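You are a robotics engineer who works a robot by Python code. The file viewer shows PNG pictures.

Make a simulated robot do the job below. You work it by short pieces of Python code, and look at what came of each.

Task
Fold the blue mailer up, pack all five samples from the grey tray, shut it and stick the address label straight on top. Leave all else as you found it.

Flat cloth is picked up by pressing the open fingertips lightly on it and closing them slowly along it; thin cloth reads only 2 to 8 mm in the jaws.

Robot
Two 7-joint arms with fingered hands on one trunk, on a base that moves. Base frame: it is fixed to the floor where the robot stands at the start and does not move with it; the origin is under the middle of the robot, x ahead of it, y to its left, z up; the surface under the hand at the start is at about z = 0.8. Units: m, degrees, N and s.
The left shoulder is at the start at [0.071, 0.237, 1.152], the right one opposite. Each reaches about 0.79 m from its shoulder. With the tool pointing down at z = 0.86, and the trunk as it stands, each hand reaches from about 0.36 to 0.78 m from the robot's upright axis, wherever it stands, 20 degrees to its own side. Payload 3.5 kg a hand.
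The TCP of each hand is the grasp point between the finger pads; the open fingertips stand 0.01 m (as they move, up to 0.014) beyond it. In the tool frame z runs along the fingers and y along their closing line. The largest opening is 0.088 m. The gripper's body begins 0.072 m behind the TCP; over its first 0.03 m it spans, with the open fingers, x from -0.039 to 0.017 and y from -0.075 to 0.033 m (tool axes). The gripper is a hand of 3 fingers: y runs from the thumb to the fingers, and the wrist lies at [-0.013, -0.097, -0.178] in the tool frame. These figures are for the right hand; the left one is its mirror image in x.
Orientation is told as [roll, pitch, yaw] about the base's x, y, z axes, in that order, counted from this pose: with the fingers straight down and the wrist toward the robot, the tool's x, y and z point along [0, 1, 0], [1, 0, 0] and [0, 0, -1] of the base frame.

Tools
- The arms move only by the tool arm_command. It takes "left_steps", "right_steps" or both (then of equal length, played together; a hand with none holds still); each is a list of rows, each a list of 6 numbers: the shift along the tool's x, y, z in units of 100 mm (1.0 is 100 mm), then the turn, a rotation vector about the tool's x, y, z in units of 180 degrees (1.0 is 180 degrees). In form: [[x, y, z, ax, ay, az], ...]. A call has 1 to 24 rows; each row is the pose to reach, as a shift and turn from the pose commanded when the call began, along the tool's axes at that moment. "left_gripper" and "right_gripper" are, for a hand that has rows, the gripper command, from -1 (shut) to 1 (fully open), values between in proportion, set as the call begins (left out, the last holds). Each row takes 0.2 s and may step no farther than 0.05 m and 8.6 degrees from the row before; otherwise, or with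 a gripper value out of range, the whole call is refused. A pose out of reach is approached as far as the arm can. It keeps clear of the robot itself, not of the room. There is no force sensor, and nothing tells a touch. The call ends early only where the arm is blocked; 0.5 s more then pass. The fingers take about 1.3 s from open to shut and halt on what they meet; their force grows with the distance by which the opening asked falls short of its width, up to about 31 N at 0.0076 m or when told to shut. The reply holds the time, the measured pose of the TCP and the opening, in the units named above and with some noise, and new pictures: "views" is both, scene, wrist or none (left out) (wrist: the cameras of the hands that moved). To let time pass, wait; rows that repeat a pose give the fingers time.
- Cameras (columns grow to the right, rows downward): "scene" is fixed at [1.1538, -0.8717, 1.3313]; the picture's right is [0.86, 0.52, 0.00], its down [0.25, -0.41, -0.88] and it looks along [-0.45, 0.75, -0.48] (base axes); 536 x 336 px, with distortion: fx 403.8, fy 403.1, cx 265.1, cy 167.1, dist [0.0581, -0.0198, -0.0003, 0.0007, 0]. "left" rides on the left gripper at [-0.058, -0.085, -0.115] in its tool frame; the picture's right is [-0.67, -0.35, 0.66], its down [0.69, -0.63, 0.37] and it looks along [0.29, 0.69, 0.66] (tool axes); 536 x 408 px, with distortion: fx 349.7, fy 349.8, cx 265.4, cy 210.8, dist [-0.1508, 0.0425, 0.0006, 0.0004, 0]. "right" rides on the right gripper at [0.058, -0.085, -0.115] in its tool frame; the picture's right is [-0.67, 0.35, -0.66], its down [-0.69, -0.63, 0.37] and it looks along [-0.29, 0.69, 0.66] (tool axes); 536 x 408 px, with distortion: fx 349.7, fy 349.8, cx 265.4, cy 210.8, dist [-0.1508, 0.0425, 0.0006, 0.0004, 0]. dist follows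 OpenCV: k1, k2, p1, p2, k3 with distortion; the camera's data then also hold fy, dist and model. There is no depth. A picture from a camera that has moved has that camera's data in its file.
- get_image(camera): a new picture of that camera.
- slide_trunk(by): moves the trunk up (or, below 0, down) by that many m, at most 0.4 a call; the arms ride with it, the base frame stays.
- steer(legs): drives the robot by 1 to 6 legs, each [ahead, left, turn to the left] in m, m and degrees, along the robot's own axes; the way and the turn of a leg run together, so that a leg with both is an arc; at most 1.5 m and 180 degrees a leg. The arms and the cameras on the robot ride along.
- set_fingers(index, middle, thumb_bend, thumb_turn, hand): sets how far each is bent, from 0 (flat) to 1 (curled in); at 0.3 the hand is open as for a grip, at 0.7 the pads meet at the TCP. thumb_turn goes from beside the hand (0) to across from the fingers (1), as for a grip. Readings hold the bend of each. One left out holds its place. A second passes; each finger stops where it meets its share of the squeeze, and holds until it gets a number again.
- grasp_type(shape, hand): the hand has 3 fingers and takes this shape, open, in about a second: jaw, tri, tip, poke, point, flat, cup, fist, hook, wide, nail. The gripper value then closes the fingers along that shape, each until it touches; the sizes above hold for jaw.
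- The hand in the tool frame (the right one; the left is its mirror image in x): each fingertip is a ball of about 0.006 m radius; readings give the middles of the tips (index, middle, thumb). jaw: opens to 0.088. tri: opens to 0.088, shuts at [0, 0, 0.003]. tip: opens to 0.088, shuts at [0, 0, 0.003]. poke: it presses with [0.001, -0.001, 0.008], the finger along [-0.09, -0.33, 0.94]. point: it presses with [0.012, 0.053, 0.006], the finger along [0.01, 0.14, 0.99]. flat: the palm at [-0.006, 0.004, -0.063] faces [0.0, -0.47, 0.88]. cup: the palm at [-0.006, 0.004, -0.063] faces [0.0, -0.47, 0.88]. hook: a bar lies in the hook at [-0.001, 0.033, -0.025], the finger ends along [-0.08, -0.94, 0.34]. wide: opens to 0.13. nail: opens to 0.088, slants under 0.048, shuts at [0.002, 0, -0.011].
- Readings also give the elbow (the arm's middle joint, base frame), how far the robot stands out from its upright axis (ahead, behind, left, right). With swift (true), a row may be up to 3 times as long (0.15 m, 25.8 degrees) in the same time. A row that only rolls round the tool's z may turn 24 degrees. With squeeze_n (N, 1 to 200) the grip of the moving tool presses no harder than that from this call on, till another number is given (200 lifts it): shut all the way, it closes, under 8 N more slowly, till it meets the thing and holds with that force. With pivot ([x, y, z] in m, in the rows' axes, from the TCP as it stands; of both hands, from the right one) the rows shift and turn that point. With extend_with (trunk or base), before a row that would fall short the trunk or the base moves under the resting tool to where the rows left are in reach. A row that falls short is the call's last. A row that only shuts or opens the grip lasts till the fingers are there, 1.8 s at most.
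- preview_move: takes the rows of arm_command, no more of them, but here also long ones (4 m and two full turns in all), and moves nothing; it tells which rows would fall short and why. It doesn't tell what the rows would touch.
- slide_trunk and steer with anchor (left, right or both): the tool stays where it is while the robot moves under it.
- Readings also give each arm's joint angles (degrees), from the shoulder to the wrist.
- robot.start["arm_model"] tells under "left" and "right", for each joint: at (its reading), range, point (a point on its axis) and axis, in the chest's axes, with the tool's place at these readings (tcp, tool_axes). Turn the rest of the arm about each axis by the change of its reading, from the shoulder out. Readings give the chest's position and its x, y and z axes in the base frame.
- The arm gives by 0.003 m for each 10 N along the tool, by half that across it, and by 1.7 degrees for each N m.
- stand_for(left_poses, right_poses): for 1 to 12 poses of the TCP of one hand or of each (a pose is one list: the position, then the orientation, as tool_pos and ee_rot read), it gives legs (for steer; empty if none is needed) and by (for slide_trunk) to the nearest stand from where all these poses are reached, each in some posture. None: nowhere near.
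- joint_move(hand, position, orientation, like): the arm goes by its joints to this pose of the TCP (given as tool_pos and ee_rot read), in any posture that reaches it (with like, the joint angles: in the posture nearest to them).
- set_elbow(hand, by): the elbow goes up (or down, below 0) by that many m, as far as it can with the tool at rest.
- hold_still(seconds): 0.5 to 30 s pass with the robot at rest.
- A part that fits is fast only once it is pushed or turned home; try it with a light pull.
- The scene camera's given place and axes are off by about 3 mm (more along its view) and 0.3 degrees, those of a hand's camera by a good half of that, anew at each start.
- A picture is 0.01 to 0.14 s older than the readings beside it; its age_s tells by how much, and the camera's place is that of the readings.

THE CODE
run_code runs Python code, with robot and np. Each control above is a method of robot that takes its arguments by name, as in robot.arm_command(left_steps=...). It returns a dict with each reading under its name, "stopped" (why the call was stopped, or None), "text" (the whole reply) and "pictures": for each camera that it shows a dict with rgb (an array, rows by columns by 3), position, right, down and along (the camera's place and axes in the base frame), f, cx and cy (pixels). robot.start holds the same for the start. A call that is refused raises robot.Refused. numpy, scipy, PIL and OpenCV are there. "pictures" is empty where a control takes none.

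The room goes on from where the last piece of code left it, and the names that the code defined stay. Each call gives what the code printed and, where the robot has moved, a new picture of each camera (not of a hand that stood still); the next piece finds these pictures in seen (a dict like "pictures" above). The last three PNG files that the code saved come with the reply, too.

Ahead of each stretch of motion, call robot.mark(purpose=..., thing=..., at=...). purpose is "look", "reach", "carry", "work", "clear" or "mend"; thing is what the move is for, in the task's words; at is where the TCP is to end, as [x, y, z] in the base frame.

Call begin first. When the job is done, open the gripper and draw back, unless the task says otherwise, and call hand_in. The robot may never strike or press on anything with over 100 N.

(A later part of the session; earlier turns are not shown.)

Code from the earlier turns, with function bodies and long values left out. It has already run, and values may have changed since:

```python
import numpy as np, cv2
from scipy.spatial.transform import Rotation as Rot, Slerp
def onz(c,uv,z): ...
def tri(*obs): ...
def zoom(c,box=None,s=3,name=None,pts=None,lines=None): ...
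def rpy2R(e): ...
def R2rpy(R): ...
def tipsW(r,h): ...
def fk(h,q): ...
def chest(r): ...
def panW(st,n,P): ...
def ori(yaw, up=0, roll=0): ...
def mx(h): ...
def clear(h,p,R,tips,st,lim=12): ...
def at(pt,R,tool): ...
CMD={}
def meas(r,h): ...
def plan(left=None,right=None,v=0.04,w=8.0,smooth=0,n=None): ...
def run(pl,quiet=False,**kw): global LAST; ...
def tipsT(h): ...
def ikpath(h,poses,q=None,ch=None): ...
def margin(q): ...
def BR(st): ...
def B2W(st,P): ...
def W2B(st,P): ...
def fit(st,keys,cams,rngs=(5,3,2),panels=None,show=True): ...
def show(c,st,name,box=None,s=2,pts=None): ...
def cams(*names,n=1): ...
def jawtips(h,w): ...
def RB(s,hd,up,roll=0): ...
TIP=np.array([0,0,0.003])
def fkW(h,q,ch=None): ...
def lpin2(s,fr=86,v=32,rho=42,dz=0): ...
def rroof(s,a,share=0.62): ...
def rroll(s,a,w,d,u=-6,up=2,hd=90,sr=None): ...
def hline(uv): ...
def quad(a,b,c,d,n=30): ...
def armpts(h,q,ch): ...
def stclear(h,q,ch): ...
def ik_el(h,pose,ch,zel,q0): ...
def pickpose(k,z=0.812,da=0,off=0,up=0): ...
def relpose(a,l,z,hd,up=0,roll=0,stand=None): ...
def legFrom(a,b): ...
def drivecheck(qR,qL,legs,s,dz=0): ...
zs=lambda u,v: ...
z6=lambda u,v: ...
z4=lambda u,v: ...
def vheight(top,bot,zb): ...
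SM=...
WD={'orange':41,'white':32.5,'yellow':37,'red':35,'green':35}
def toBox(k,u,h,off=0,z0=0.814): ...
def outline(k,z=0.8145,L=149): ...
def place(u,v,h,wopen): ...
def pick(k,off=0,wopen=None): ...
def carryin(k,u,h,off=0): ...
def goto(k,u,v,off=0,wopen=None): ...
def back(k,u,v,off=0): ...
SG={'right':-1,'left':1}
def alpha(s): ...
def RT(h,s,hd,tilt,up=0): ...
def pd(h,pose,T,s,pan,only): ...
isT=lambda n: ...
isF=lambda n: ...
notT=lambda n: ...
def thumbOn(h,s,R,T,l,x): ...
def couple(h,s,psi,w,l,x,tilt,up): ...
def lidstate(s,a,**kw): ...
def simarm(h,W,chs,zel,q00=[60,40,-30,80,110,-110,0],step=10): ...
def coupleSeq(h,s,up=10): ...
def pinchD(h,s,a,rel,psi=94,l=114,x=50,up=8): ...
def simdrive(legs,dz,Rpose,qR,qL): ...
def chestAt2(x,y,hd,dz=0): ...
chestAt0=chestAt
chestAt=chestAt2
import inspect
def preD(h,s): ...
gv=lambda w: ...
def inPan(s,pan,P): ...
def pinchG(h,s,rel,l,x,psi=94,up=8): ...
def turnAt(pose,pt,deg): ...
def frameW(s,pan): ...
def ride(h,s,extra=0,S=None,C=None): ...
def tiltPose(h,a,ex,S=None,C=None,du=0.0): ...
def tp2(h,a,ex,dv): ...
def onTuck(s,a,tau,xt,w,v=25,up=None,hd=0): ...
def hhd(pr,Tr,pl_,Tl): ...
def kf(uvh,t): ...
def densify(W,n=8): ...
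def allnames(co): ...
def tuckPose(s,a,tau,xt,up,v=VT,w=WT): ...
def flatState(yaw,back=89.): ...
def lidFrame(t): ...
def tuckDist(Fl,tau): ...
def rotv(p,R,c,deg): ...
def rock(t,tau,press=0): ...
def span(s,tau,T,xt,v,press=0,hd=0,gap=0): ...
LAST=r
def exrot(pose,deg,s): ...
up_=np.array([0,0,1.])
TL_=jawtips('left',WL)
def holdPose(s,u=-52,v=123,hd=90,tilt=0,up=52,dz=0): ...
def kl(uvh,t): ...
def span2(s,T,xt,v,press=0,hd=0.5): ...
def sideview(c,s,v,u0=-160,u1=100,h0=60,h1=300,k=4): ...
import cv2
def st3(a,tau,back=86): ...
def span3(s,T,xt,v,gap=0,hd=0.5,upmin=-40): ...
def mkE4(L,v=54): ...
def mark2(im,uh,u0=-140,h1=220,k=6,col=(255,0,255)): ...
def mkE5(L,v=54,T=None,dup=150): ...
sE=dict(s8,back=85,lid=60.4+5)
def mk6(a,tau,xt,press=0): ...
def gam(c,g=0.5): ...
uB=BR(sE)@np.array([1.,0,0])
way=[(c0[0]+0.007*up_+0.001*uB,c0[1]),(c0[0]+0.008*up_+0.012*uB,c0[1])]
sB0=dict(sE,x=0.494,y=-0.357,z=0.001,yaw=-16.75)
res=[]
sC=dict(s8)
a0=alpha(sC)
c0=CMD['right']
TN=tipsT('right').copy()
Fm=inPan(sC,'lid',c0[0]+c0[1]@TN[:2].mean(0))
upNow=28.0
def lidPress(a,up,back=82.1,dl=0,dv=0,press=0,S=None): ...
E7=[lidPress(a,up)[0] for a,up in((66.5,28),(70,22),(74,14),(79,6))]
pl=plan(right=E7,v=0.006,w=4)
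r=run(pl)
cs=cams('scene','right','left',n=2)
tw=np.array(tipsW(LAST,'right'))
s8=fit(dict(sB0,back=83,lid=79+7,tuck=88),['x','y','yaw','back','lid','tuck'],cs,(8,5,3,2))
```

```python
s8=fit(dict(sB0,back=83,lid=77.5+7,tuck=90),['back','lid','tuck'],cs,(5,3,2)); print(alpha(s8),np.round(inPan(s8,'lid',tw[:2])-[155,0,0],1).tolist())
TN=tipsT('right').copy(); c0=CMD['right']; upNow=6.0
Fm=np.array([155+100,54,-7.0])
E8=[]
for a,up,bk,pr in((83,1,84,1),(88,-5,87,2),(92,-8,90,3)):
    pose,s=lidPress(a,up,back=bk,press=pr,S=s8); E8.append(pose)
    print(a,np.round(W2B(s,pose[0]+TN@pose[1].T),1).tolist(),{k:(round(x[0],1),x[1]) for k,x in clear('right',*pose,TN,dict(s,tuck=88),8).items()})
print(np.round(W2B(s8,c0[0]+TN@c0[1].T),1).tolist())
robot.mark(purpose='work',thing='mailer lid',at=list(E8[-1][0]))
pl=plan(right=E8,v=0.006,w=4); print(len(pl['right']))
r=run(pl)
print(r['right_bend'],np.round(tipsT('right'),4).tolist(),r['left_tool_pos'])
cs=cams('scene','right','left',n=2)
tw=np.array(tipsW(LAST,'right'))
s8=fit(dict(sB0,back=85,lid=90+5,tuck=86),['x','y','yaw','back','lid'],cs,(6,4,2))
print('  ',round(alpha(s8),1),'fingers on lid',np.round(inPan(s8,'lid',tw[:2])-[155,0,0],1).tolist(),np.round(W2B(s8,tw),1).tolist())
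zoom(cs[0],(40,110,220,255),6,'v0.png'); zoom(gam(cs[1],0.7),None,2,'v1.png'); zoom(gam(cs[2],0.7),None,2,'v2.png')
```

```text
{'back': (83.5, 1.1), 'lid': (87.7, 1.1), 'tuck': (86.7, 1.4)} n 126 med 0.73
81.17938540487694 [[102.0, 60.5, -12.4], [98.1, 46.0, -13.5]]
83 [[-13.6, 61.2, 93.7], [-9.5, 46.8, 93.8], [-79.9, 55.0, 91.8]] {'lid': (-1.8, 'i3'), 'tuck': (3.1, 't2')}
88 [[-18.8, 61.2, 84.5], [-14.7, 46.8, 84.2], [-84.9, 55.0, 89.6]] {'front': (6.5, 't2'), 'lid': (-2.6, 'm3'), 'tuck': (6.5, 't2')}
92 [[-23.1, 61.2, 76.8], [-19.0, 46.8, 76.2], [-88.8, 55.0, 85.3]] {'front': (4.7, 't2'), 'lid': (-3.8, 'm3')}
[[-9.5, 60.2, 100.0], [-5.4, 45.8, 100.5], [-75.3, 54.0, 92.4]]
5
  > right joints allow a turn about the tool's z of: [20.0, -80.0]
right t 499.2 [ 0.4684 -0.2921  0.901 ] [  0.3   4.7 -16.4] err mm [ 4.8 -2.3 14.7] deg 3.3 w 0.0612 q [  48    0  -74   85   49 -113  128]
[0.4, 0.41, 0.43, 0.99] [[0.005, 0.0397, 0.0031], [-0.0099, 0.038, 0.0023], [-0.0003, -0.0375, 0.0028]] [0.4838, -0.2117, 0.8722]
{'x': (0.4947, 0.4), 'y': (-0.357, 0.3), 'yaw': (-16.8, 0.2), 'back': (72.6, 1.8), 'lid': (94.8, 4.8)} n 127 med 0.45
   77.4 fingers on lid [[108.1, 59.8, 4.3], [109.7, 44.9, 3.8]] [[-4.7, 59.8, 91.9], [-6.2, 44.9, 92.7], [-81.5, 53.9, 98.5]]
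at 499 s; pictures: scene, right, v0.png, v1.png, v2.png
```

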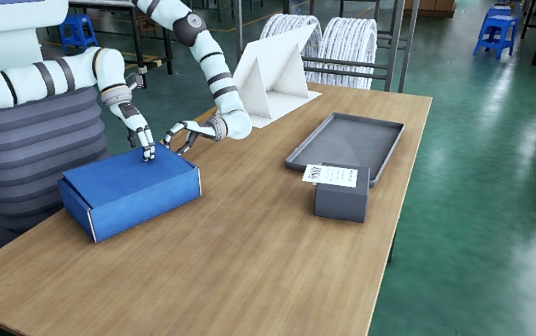

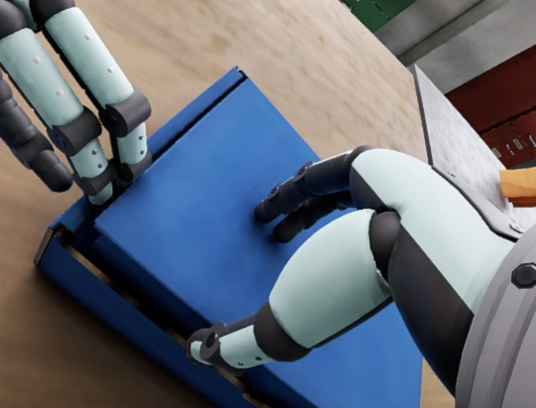

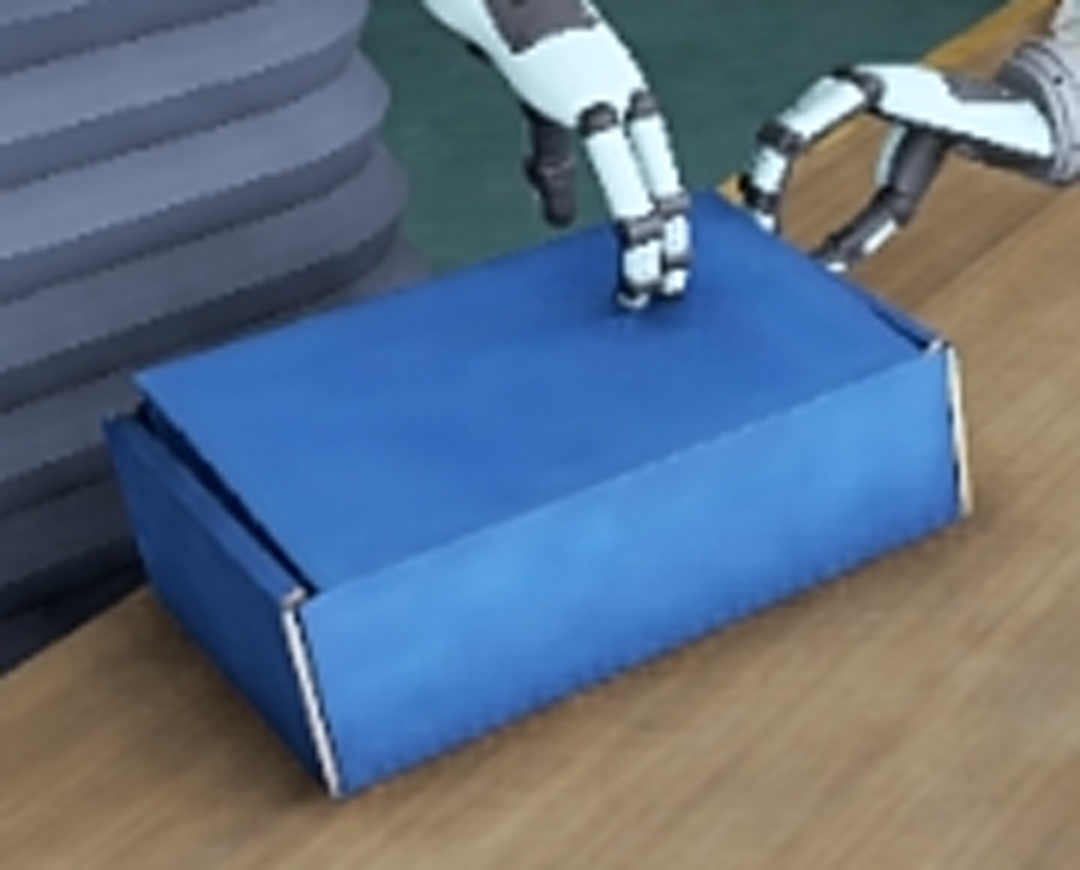

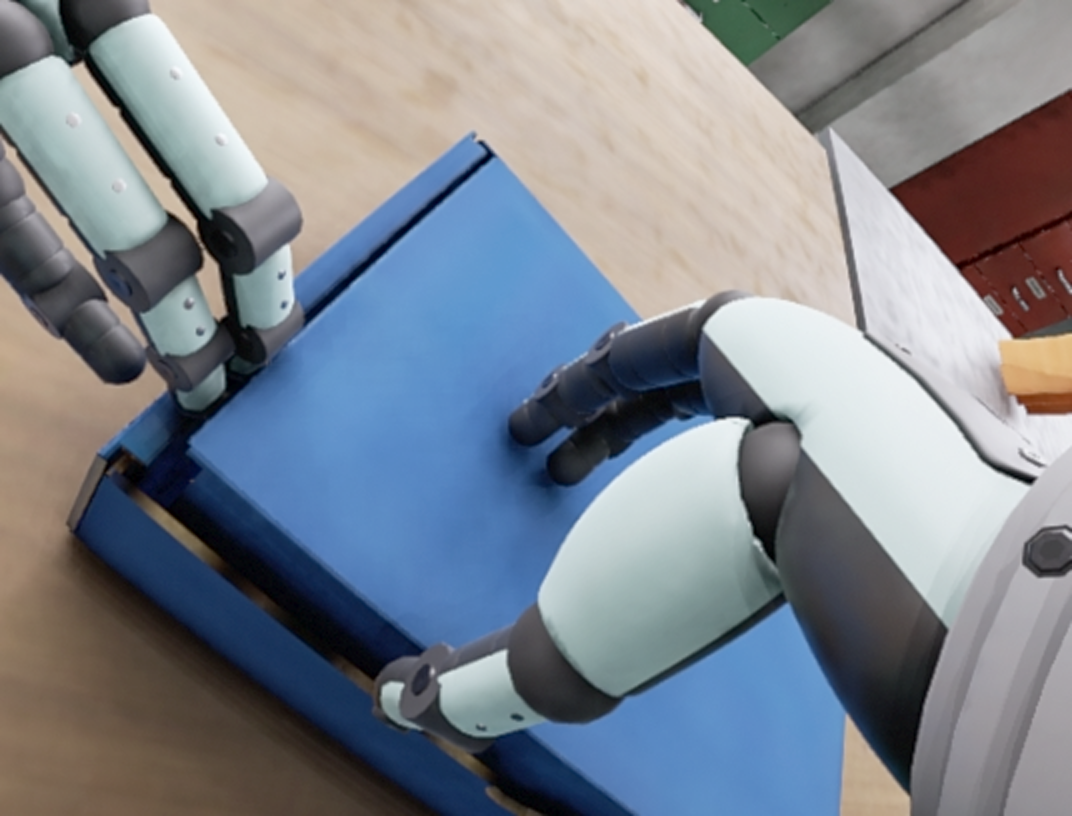

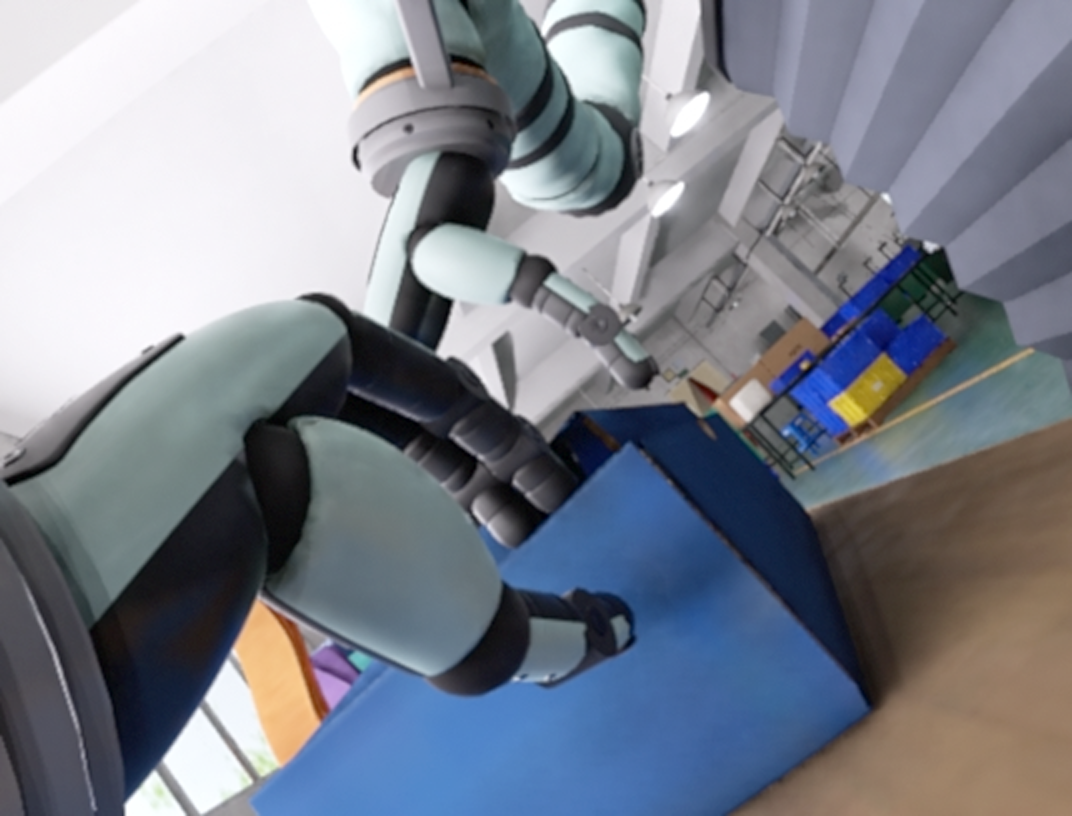

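```python
cBlock=cs
pm,Rm=meas(LAST,'right')
robot.mark(purpose='mend',thing='mailer lid',at=list(pm))
r=run(plan(right=[(pm+np.array([0,0,-0.003]),Rm)],n=2))
print(r['right_bend'],np.round(tipsT('right'),4).tolist(),r['left_tool_pos'],np.round(tipsT('left'),4).tolist())
cs=cams('scene','right','left',n=5)
zoom(gam(cs[1],0.45),(20,170,200,330),6,'v1.png'); zoom(gam(cs[2],0.55),(220,180,360,290),8,'v2.png'); zoom(cs[0],(40,110,220,255),6,'v0.png')
```

```text
> right joints allow a turn about the tool's z of: [20.0, -80.0]
right t 500.2 [ 0.4673 -0.2927  0.9038] [  0.3   3.8 -16.6] err mm [-1.1 -0.6  5.8] deg 0.9 w 0.0589 q [  48    1  -75   86   49 -114  130]
[0.46, 0.43, 0.43, 0.99] [[0.0052, 0.0317, 0.0044], [-0.0089, 0.0348, 0.0054], [-0.0003, -0.0375, 0.0028]] [0.4852, -0.2124, 0.8711] [[-0.0058, 0.0179, 0.0028], [0.0093, 0.0178, 0.0026], [0.0004, -0.0192, 0.0031]]
at 500 s; pictures: scene, v1.png, v2.png, v0.png
```

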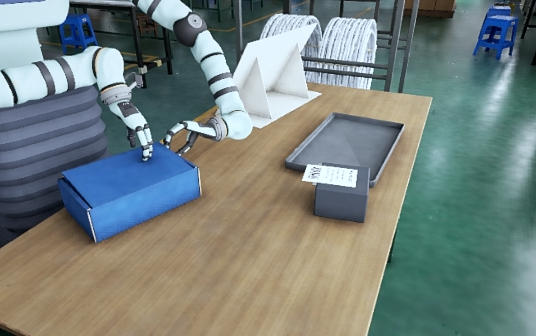

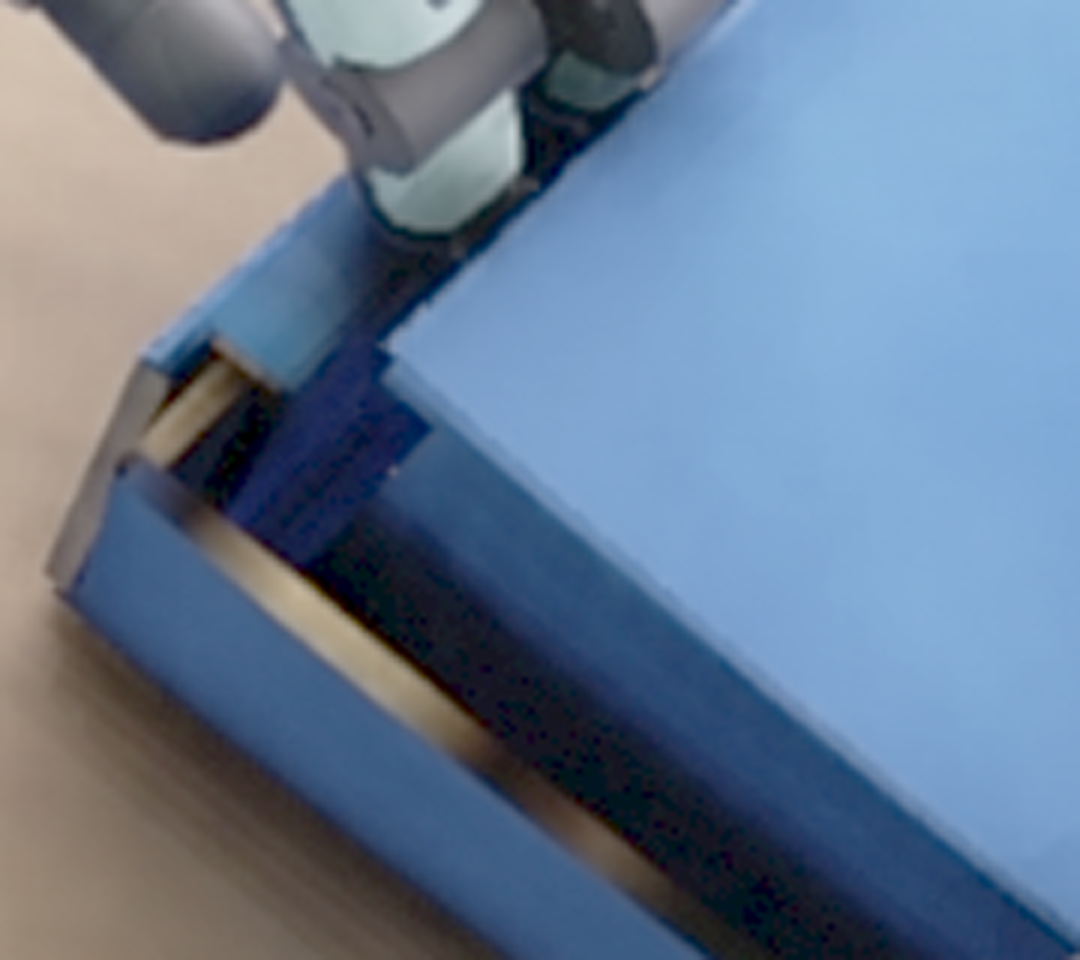

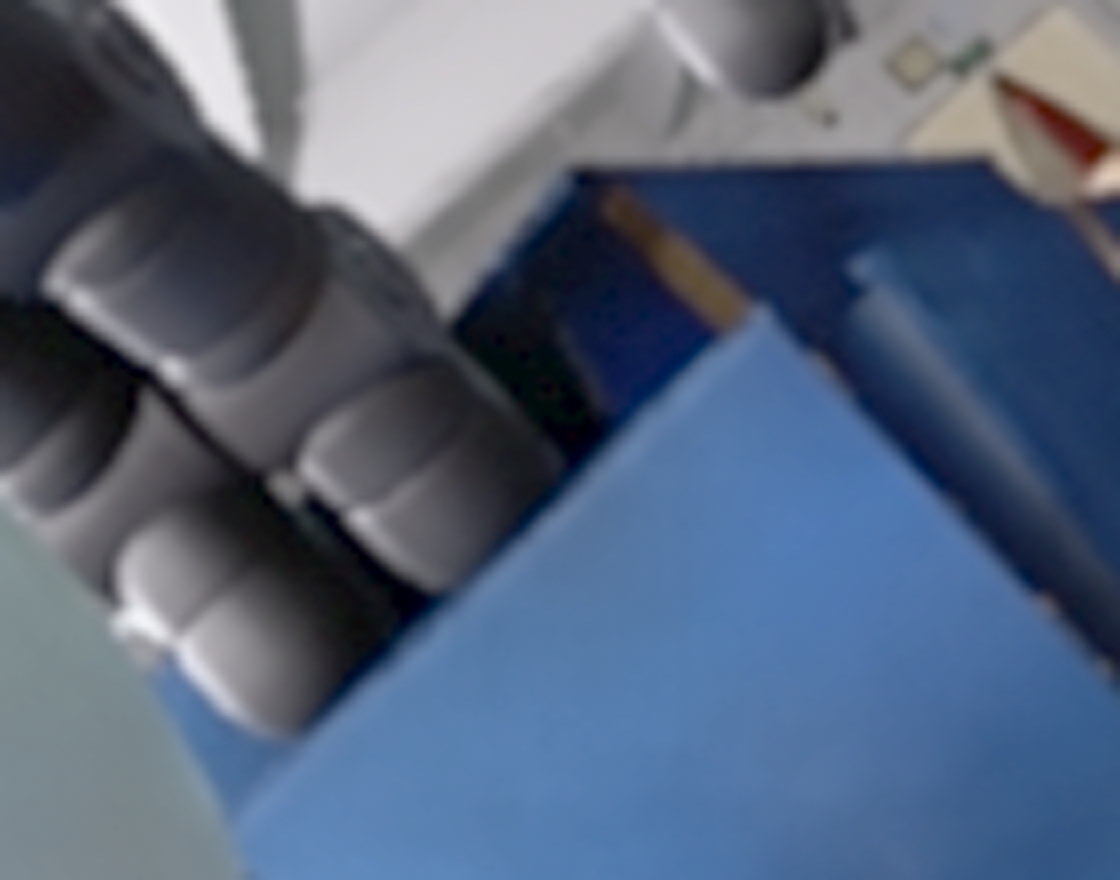

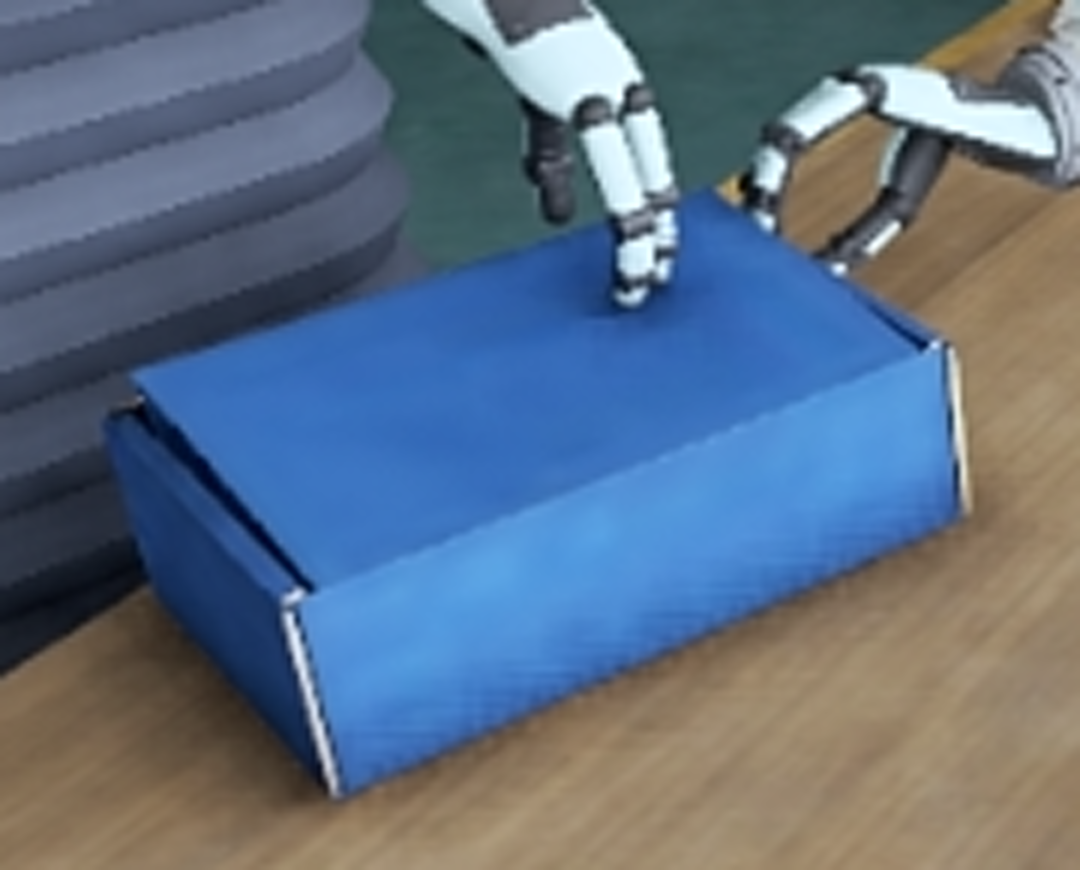

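```python
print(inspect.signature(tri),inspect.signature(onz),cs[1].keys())
sB1=dict(sB0,x=0.4947,y=-0.3573)
def ray(c,px):
    K_=np.array([[c['f'],0,c['cx']],[0,c.get('fy',c['f']),c['cy']],[0,0,1]]); n=cv2.undistortPoints(np.array([[px]],float),K_,np.array(c['dist'],float))[0,0]
    d=n[0]*np.array(c['right'])+n[1]*np.array(c['down'])+np.array(c['along']); return np.array(c['position'],float),d/np.linalg.norm(d)
def tri2(L):
    A=np.zeros((3,3)); b=np.zeros(3)
    for c,px in L:
        o,d=ray(c,px); M=np.eye(3)-np.outer(d,d); A+=M; b+=M@o
    return np.linalg.solve(A,b)
P=tri2([(cs[2],(220+575/8,180+175/8)),(cs[1],(20+383/6,170+348/6))]); print('lid FL corner',np.round(W2B(sB1,P),1))
P=tri2([(cs[2],(220+765/8,180+305/8)),(cs[1],(20+145/6,170+358/6))]); print('left wall front top',np.round(W2B(sB1,P),1))
P=tri2([(cs[2],(220+852/8,180+265/8)),(cs[1],(20+130/6,170+460/6))]); print('front wall left top',np.round(W2B(sB1,P),1))
print('left tips',np.round(W2B(sB1,np.array(tipsW(LAST,'left'))),1).tolist())
# earlier right-camera poses
pm,Rm=meas(LAST,'right')
def camAt(p,rpy):
    R=rpy2R(rpy); c=dict(cs[1]); M=R@Rm.T
    c['position']=np.array(p)+M@(np.array(cs[1]['position'])-pm)
    for k in('right','down','along'): c[k]=M@np.array(cs[1][k])
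    return c
for nm_,c,pxs in (('t495',camAt([0.4862,-0.2987,0.9169],[-0.3,-28,-15.9]),[(100,330),(83,360),(82,343),(140,406)]),('t491',camAt([0.4957,-0.3025,0.916],[-0.3,-16.8,-16.1]),[(88,340),(82,355),(165,405),(90,385),(75,365)])):
    for px in pxs:
        o,d=ray(c,px); O=W2B(sB1,o); Dd=W2B(sB1,o+d*0.1)-O
        print(nm_,px,[np.round((O+Dd*(h-O[2])/Dd[2])[:2]).tolist() for h in(12,25,37)])
```

```text
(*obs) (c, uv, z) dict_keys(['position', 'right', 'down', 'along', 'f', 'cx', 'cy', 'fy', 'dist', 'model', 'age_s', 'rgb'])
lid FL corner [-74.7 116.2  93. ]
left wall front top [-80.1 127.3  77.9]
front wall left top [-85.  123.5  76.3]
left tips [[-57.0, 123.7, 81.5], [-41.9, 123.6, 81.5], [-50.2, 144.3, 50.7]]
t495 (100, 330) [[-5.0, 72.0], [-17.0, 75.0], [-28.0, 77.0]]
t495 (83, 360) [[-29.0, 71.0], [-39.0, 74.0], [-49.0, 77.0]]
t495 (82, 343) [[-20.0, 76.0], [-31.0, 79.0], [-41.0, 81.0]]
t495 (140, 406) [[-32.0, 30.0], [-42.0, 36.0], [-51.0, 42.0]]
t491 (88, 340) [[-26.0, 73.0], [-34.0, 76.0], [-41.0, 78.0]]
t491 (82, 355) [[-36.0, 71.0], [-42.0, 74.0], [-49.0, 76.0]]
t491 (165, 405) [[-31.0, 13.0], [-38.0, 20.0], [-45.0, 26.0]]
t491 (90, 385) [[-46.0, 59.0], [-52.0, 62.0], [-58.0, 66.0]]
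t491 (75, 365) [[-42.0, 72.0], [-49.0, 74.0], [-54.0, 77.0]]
at 500 s; pictures: none, as the robot has not moved
```

```python
vB=BR(sB1)@np.array([0,1.,0]); uB=BR(sB1)@np.array([1.,0,0])
l0=CMD['left']; c0=CMD['right']
Lr=[(l0[0]+0.005*up_+0.001*vB,l0[1]),(l0[0]+0.009*up_+0.007*vB,l0[1]),(l0[0]+0.020*up_+0.020*vB,l0[1]),(l0[0]+0.032*up_+0.030*vB,l0[1]),(l0[0]+0.038*up_+0.034*vB,l0[1])]
Rr=[c0,c0,c0,(c0[0]-0.003*up_,c0[1]),(c0[0]-0.006*up_,c0[1])]
robot.mark(purpose='work',thing='mailer lid',at=list(Rr[-1][0]))
r=run({'left':Lr,'right':Rr})
print(r['right_bend'],np.round(tipsT('right'),4).tolist())
cs=cams('scene','right','left',n=3)
print(np.round(W2B(sB1,np.array(tipsW(LAST,'right'))),1).tolist())
zoom(gam(cs[1],0.6),None,2,'v1.png'); zoom(gam(cs[2],0.6),None,2,'v2.png'); zoom(cs[0],(40,110,220,255),6,'v0.png')
```

```text
> left joints allow a turn about the tool's z of: [360.0, -110.0]
  > right joints allow a turn about the tool's z of: [20.0, -80.0]
left t 502.3 [ 0.494  -0.1803  0.9047] [   0.2  -55.  -108.2] err mm [-1.8 -2.6  0.9] deg 0.2 w 0.0223 q [ 41  49 -88  52 -28 107   5]
right t 502.3 [ 0.4682 -0.2925  0.9002] [  0.4   3.6 -16.5] err mm [-0.2 -0.4  8.2] deg 1.1 w 0.0607 q [  48    1  -75   86   48 -114  129]
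[0.43, 0.44, 0.43, 0.99] [[0.0057, 0.0364, 0.0042], [-0.0088, 0.0352, 0.0028], [-0.0003, -0.0375, 0.0028]]
[[-8.0, 60.3, 91.0], [-9.1, 45.8, 92.3], [-81.7, 54.0, 97.0]]
at 502 s; pictures: scene, left, v1.png, v2.png, v0.png
```

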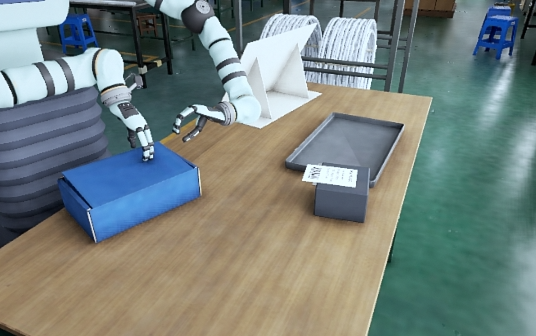

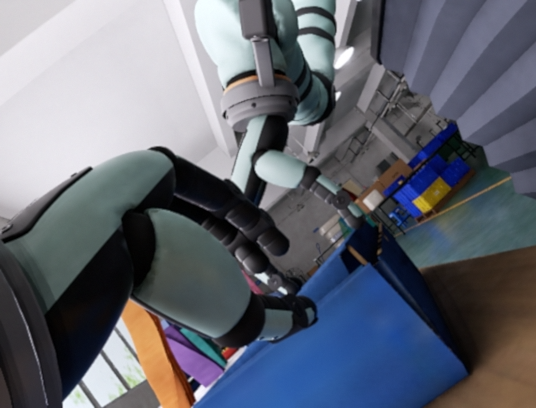

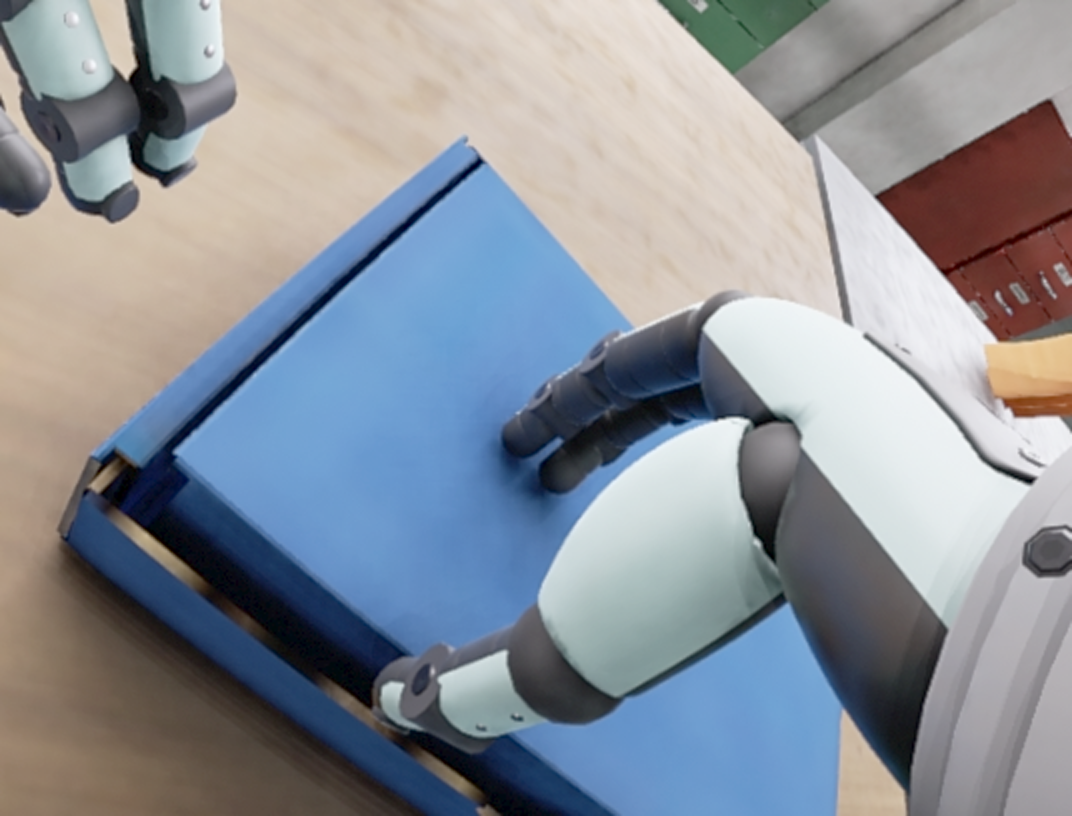

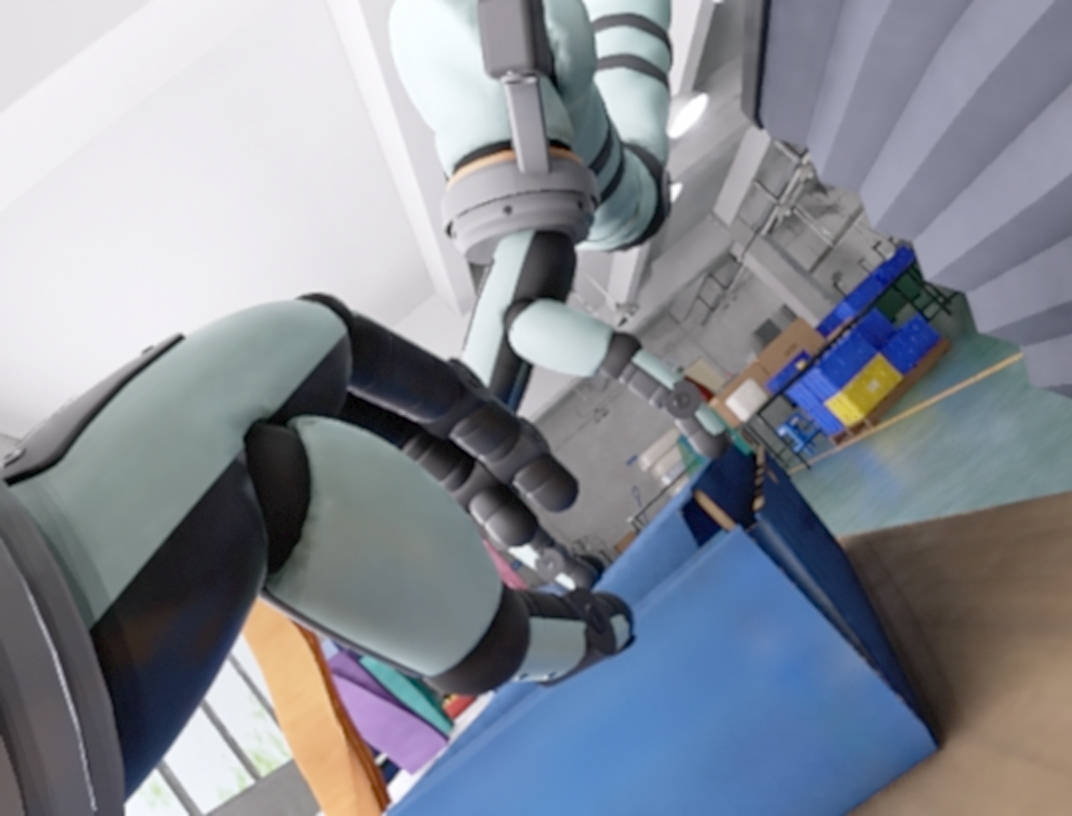

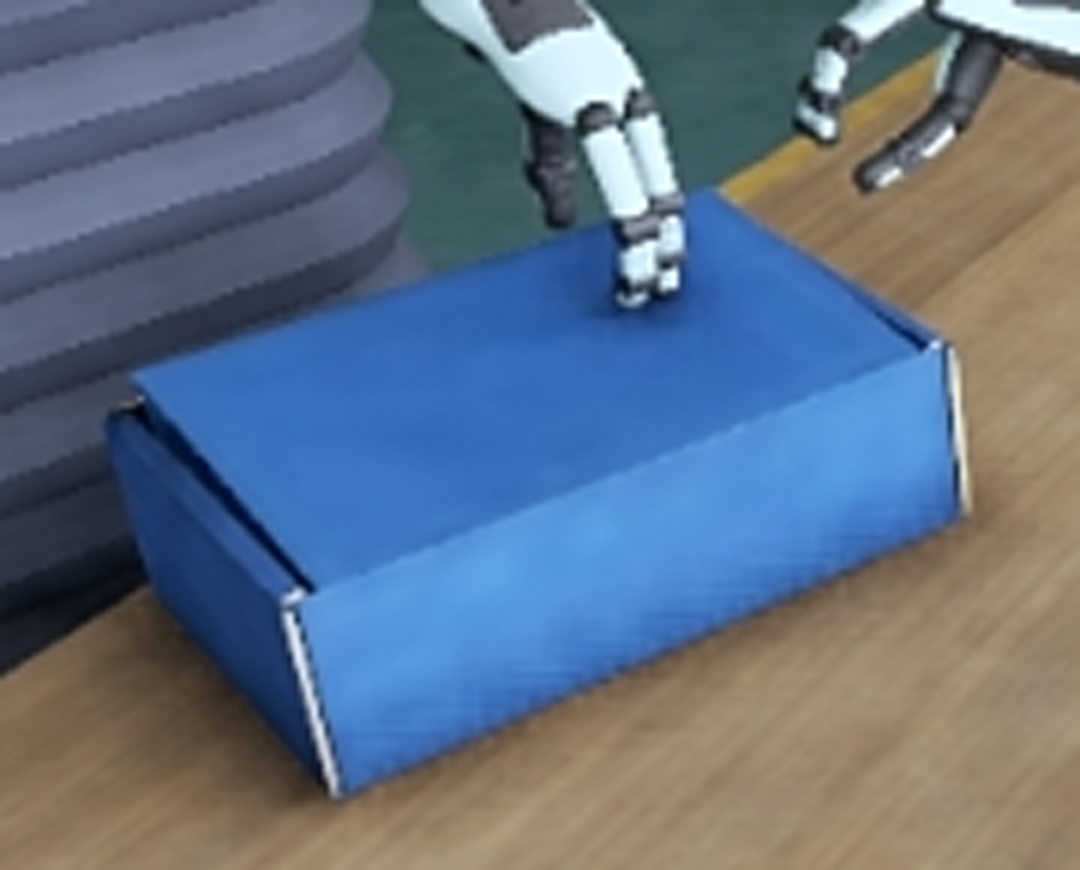

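```python
print(SM); print(WD)
pm,Rm=meas(LAST,'right')
sa=dict(sB1,x=.4929,y=-.3548,z=.0025,yaw=-17.4,pitch=-3.7); sb=dict(sB1,x=.4931,y=-.3511,z=0,yaw=-16.3,pitch=-0.9)
for nm_,s,c,pxs in (('t468',sa,camAt([0.4952,-0.2532,0.9403],[-0.3,21.5,-16.4]),{'yellow':(250,283),'grey':(232,295),'green':(192,335)}),('t470',sb,camAt([0.5087,-0.256,0.9423],[0.1,12.1,-16.3]),{'yellow':(228,305),'grey':(208,315),'green':(178,358)})):
    for k,px in pxs.items():
        o,d=ray(c,px); O=W2B(s,o); Dd=W2B(s,o+d*0.1)-O
        print(nm_,k,[np.round((O+Dd*(h-O[2])/Dd[2])[:2]).tolist() for h in(7,13,25,37)])
```

```text
{'orange': ((0.7538, 0.1564), 8), 'white': ((0.814, 0.1175), 3.8), 'yellow': ((0.7956, 0.291), 1.8), 'red': ((0.8805, 0.258), 27.5), 'green': ((0.856, 0.0115), 86.7)}
{'orange': 41, 'white': 32.5, 'yellow': 37, 'red': 35, 'green': 31.5}
t468 yellow [[4.0, 36.0], [3.0, 38.0], [0.0, 43.0], [-2.0, 48.0]]
t468 grey [[-14.0, 41.0], [-15.0, 44.0], [-16.0, 49.0], [-18.0, 54.0]]
t468 green [[-60.0, 46.0], [-59.0, 49.0], [-59.0, 53.0], [-59.0, 58.0]]
t470 yellow [[15.0, 35.0], [13.0, 38.0], [10.0, 43.0], [6.0, 48.0]]
t470 grey [[-2.0, 45.0], [-4.0, 48.0], [-7.0, 52.0], [-10.0, 57.0]]
t470 green [[-43.0, 46.0], [-44.0, 48.0], [-45.0, 53.0], [-46.0, 58.0]]
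at 502 s; pictures: none, as the robot has not moved
```

```python
sK=fit(dict(sB1,back=87.5,lid=87.2,tuck=92,front=85.5),['x','y','yaw','back','lid','front'],cs,(4,3,2)); print(alpha(sK))
WG=0.075; TG={h:jawtips(h,WG) for h in('left','right')}
def sideGrip(h,s,gap,u=-48,hh_=55,tilt=22,up=35):
    return at(B2W(s,(u,SG[h]*(127+6.8+gap),hh_)),RT(h,s,90,tilt,up),TG[h][2])
def tipped(s,deg,du=0):
    # box turned about its back bottom edge, that edge shifted by du along u
    e=B2W(s,(80.5+du,0,-1.5)); t=dict(s,pitch=deg,z=0); d=e-B2W(t,(80.5,0,-1.5))
    return dict(t,x=t['x']+d[0],y=t['y']+d[1],z=d[2])
sK=dict(sK,z=0.001)
def ridePose(pose,s0,s1,extra=0):
    M=BR(s1)@BR(s0).T; return (B2W(s1,W2B(s0,pose[0])),M@pose[1])
chs=chest(LAST)
G={h:sideGrip(h,sK,-7) for h in TG}
ST=[tipped(sK,d,du) for d,du in((0,0),(9,0),(18,0),(26,0),(14,45),(0,90))]
for h in G:
    pre_=sideGrip(h,sK,12); print(h,{k:(round(x[0],1),x[1]) for k,x in clear(h,*sideGrip(h,sK,0),TG[h],sK,25).items()},np.round(W2B(sK,G[h][0]+TG[h]@G[h][1].T)).tolist())
    seq=densify([CMD[h],pre_],6)+[ridePose(G[h],sK,s) for s in ST]
    for (q,e),P_ in list(zip(ikpath(h,seq),seq))[6:]: print('  ',np.round(q),round(e,4),np.round(P_[0],3),round(stclear(h,q,chs),3) if h=='left' else '',{k:round(x[0]) for k,x in clear(h,*P_,TG[h],sK,40).items() if k=='table'})
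```

```text
{'x': (0.4944, 0.5), 'y': (-0.3556, 0.3), 'yaw': (-17.0, 0.2), 'back': (85.7, 1.2), 'lid': (88.0, 3.4), 'front': (86.6, 0.4)} n 117 med 0.48
83.72216407154758
left {'front': (19.3, 'i3'), 'lid': (-0.3, 'i3'), 'tuck': (1.0, 'i3'), 'dustL': (11.5, 't2'), 'eFL': (3.5, 't2'), 'outL': (0.0, 't2'), 'strL': (8.9, 't2'), 'inL': (7.0, 't2')} [[-72.0, 55.0, 100.0], [-59.0, 55.0, 105.0], [-48.0, 127.0, 55.0]]
   [ 38.  59. -83.  85. -19.  54.   8.] 0.0 [ 0.471 -0.232  0.884] 0.079 {}
   [ 38.  58. -83.  87. -18.  50.  10.] 0.0 [ 0.465 -0.25   0.884] 0.086 {}
   [ 45.  58. -87.  86. -18.  53.  21.] 0.0 [ 0.479 -0.255  0.904] 0.092 {}
   [ 52.  57. -91.  82. -18.  58.  31.] 0.0 [ 0.496 -0.26   0.923] 0.106 {}
   [ 56.  54. -94.  76. -19.  64.  39.] 0.0 [ 0.513 -0.265  0.936] 0.122 {}
   [ 52.  51. -89.  72. -20.  62.  28.] 0.0 [ 0.531 -0.271  0.915] 0.115 {}
   [ 47.  46. -84.  64. -21.  63.  12.] 0.0001 [ 0.551 -0.277  0.884] 0.111 {}
right {'front': (19.3, 'i3'), 'lid': (-0.3, 'i3'), 'tuck': (1.0, 'i3'), 'dustR': (11.5, 't2'), 'eFR': (3.5, 't2'), 'outR': (0.0, 't2'), 'strR': (8.9, 't2'), 'inR': (7.0, 't2')} [[-72.0, -55.0, 100.0], [-59.0, -55.0, 105.0], [-48.0, -127.0, 55.0]]
   [  58.   47. -114.   99. -105.  -38.  157.] 0.0002 [ 0.406 -0.445  0.884]  {}
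   [  58.   45. -113.   98. -103.  -36.  154.] 0.0002 [ 0.412 -0.427  0.884]  {}
   [  71.   42. -125.   98.  -94.  -44.  169.] 0.001 [ 0.426 -0.431  0.904]  {}
   [  79.   39. -132.   97.  -92.  -49.  170.] 0.0678 [ 0.442 -0.436  0.923]  {}
   [  85.   37. -137.   94.  -92.  -54.  170.] 0.1369 [ 0.46  -0.441  0.936]  {}
   [  80.   36. -134.   89.  -92.  -53.  170.] 0.0827 [ 0.478 -0.447  0.915]  {}
   [  72.   34. -130.   80.  -93.  -54.  170.] 0.0268 [ 0.498 -0.453  0.884]  {}
at 502 s; pictures: none, as the robot has not moved
```

```python
def sideGrip(h,s,gap,u=-48,hh_=56,tilt=22,up=38,hd=90):
    return at(B2W(s,(u,SG[h]*(127+6.8+gap),hh_)),RT(h,s,hd,tilt,up),TG[h][2])
c0=CMD['right']
for hd,tilt,up in((90,22,38),(70,22,38),(70,10,38),(60,10,40),(80,35,38),(90,40,38)):
  for midup in (0,15):
    g=sideGrip('right',sK,-7,tilt=tilt,up=up,hd=hd); pre_=sideGrip('right',sK,12,tilt=tilt,up=up,hd=hd)
    mid=(B2W(sK,(-45,-50,125)),RT('right',sK,hd*0.75,tilt,midup))
    seq=densify([c0,mid,pre_],6)+[ridePose(g,sK,s) for s in ST]
    Q=ikpath('right',seq)
    print(hd,tilt,up,midup,'maxerr',round(max(e for q,e in Q),4),np.round(Q[6][0]).tolist(),np.round(Q[12][0]).tolist(),np.round(Q[16][0]).tolist(),np.round(Q[-1][0]).tolist())
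```

```text
90 22 38 0 maxerr 0.0002 [68.0, 34.0, -105.0, 118.0, 17.0, -66.0, 84.0] [11.0, 40.0, -47.0, 96.0, -66.0, 39.0, 49.0] [29.0, 41.0, -53.0, 89.0, -62.0, 46.0, 79.0] [24.0, 32.0, -46.0, 77.0, -64.0, 48.0, 45.0]
90 22 38 15 maxerr 0.1434 [66.0, 38.0, -111.0, 117.0, -14.0, -58.0, 101.0] [63.0, 45.0, -123.0, 97.0, -99.0, -48.0, 160.0] [83.0, 37.0, -136.0, 93.0, -92.0, -57.0, 170.0] [72.0, 34.0, -131.0, 79.0, -93.0, -59.0, 170.0]
70 22 38 0 maxerr 0.0037 [63.0, 32.0, -103.0, 118.0, 18.0, -81.0, 100.0] [45.0, 49.0, -106.0, 100.0, -88.0, -49.0, 144.0] [57.0, 52.0, -101.0, 102.0, -90.0, -26.0, 170.0] [53.0, 41.0, -106.0, 84.0, -91.0, -49.0, 161.0]
70 22 38 15 maxerr 0.0037 [61.0, 34.0, -111.0, 117.0, -8.0, -78.0, 113.0] [50.0, 47.0, -113.0, 100.0, -81.0, -56.0, 145.0] [57.0, 52.0, -101.0, 102.0, -90.0, -26.0, 170.0] [53.0, 41.0, -106.0, 84.0, -91.0, -49.0, 161.0]
70 10 38 0 maxerr 0.0002 [62.0, 35.0, -95.0, 117.0, 29.0, -69.0, 89.0] [1.0, 34.0, -39.0, 100.0, -72.0, 28.0, 71.0] [27.0, 44.0, -55.0, 97.0, -74.0, 23.0, 120.0] [15.0, 27.0, -37.0, 82.0, -71.0, 34.0, 68.0]
70 10 38 15 maxerr 0.0683 [60.0, 38.0, -103.0, 118.0, -0.0, -65.0, 106.0] [45.0, 50.0, -102.0, 101.0, -91.0, -39.0, 155.0] [67.0, 51.0, -111.0, 101.0, -81.0, -27.0, 170.0] [58.0, 41.0, -110.0, 84.0, -90.0, -44.0, 170.0]
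60 10 40 0 maxerr 0.0007 [59.0, 33.0, -94.0, 117.0, 30.0, -78.0, 97.0] [30.0, 50.0, -85.0, 102.0, -91.0, -35.0, 145.0] [41.0, 51.0, -79.0, 103.0, -62.0, -9.0, 138.0] [45.0, 43.0, -93.0, 86.0, -90.0, -39.0, 162.0]
60 10 40 15 maxerr 0.0007 [58.0, 35.0, -102.0, 118.0, 3.0, -75.0, 112.0] [40.0, 49.0, -99.0, 102.0, -80.0, -47.0, 147.0] [46.0, 52.0, -84.0, 103.0, -67.0, -13.0, 148.0] [45.0, 43.0, -93.0, 86.0, -90.0, -39.0, 162.0]
80 35 38 0 maxerr 0.0055 [66.0, 28.0, -111.0, 118.0, 9.0, -88.0, 102.0] [55.0, 44.0, -120.0, 98.0, -85.0, -59.0, 138.0] [68.0, 48.0, -117.0, 100.0, -91.0, -42.0, 170.0] [57.0, 40.0, -113.0, 82.0, -95.0, -54.0, 156.0]
80 35 38 15 maxerr 0.0055 [64.0, 31.0, -118.0, 114.0, -17.0, -84.0, 112.0] [57.0, 44.0, -122.0, 98.0, -83.0, -61.0, 138.0] [68.0, 48.0, -117.0, 100.0, -91.0, -42.0, 170.0] [57.0, 40.0, -113.0, 82.0, -95.0, -54.0, 156.0]
90 40 38 0 maxerr 0.0261 [68.0, 27.0, -115.0, 117.0, 6.0, -88.0, 98.0] [59.0, 44.0, -123.0, 98.0, -91.0, -53.0, 134.0] [78.0, 42.0, -130.0, 98.0, -93.0, -51.0, 170.0] [62.0, 38.0, -119.0, 81.0, -101.0, -52.0, 155.0]
90 40 38 15 maxerr 0.0261 [67.0, 31.0, -121.0, 114.0, -20.0, -81.0, 107.0] [60.0, 43.0, -125.0, 98.0, -89.0, -54.0, 134.0] [78.0, 42.0, -130.0, 98.0, -93.0, -51.0, 170.0] [62.0, 38.0, -119.0, 81.0, -101.0, -52.0, 155.0]
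at 502 s; pictures: none, as the robot has not moved
```

```python
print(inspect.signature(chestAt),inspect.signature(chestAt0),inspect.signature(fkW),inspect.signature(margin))
ch0=chestAt0(0.0983,-0.3295,-12.2); print(np.round(ch0[0],3),np.round(ch0[1],3))
def colClear(h,q,ch):
    pp,RR,pts,_=fk(h,q); W=np.array([ch[1]@p+ch[0] for p in pts]); el,wr=W[3],W[5]
    Rz_=Rot.from_euler('z',12.2,degrees=True).as_matrix(); m=9
    for t in np.linspace(0,1,8):
        p=Rz_@(el+(wr-el)*t-np.array([0.0983,-0.3295,0])); m=min(m,np.hypot(max(p[0]-0.186,0),max(abs(p[1])-0.10,0))-0.045)
    return round(m,3),np.round(wr,3),np.round(el,3)
q0=np.array([20,30,-40,90,-10,-20,-20.])
for cx,cy,yw in((0.58,-0.383,-17),(0.62,-0.36,-17),(0.60,-0.36,-30),(0.60,-0.36,-45),(0.66,-0.36,-17)):
    s=dict(sK,x=cx,y=cy,yaw=yw); P_=at(B2W(s,(-35,0,95)),RB(s,0,55),TIP)
    out=[]
    for zel in (0.95,1.05):
        q,e=ik_el('left',P_,ch0,zel,q0); out.append((np.round(q).tolist(),round(e,4),colClear('left',q,ch0)[0],round(stclear('left',q,ch0),3)))
    print(cx,cy,yw,out)
P_=at(np.array([0.835,-0.148,0.8755]),ori(15,60,0),TIP)
for ch in (ch0,chs):
  for zel in (0.95,1.05):
    q,e=ik_el('left',P_,ch,zel,q0); print('pick',np.round(q).tolist(),round(e,4),colClear('left',q,ch),round(stclear('left',q,ch),3))
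```

```text
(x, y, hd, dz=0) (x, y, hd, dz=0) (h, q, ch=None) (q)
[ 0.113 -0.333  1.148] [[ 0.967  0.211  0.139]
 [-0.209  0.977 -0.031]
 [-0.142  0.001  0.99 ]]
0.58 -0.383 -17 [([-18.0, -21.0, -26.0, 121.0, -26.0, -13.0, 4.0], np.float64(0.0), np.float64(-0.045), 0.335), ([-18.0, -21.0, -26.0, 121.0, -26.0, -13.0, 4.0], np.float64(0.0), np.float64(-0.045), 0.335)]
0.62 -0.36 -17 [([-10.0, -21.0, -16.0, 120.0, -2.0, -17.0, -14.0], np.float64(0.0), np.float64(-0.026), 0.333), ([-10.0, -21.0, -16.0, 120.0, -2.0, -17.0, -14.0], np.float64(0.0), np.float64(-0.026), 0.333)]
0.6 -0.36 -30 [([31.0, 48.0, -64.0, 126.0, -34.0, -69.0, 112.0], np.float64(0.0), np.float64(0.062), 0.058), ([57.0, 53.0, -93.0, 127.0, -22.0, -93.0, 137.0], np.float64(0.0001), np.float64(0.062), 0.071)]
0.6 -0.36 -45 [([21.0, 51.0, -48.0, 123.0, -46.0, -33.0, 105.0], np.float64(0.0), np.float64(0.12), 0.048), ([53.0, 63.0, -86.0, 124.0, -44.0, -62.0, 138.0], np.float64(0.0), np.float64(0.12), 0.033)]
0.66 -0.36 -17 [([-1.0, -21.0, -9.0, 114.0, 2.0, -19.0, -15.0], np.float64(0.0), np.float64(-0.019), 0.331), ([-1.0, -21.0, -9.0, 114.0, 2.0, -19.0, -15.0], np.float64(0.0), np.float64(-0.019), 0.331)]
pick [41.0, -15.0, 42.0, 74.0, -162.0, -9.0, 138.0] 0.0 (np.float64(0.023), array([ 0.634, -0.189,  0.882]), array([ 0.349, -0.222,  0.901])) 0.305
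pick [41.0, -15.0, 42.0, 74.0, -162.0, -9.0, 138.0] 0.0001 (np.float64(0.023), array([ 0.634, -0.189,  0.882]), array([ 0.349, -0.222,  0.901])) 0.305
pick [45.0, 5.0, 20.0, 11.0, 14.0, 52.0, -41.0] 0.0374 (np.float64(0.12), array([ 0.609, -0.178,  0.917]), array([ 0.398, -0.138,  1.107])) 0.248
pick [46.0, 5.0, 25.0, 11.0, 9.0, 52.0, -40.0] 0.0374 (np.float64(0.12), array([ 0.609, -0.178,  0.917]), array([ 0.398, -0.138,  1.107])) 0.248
at 502 s; pictures: none, as the robot has not moved
```

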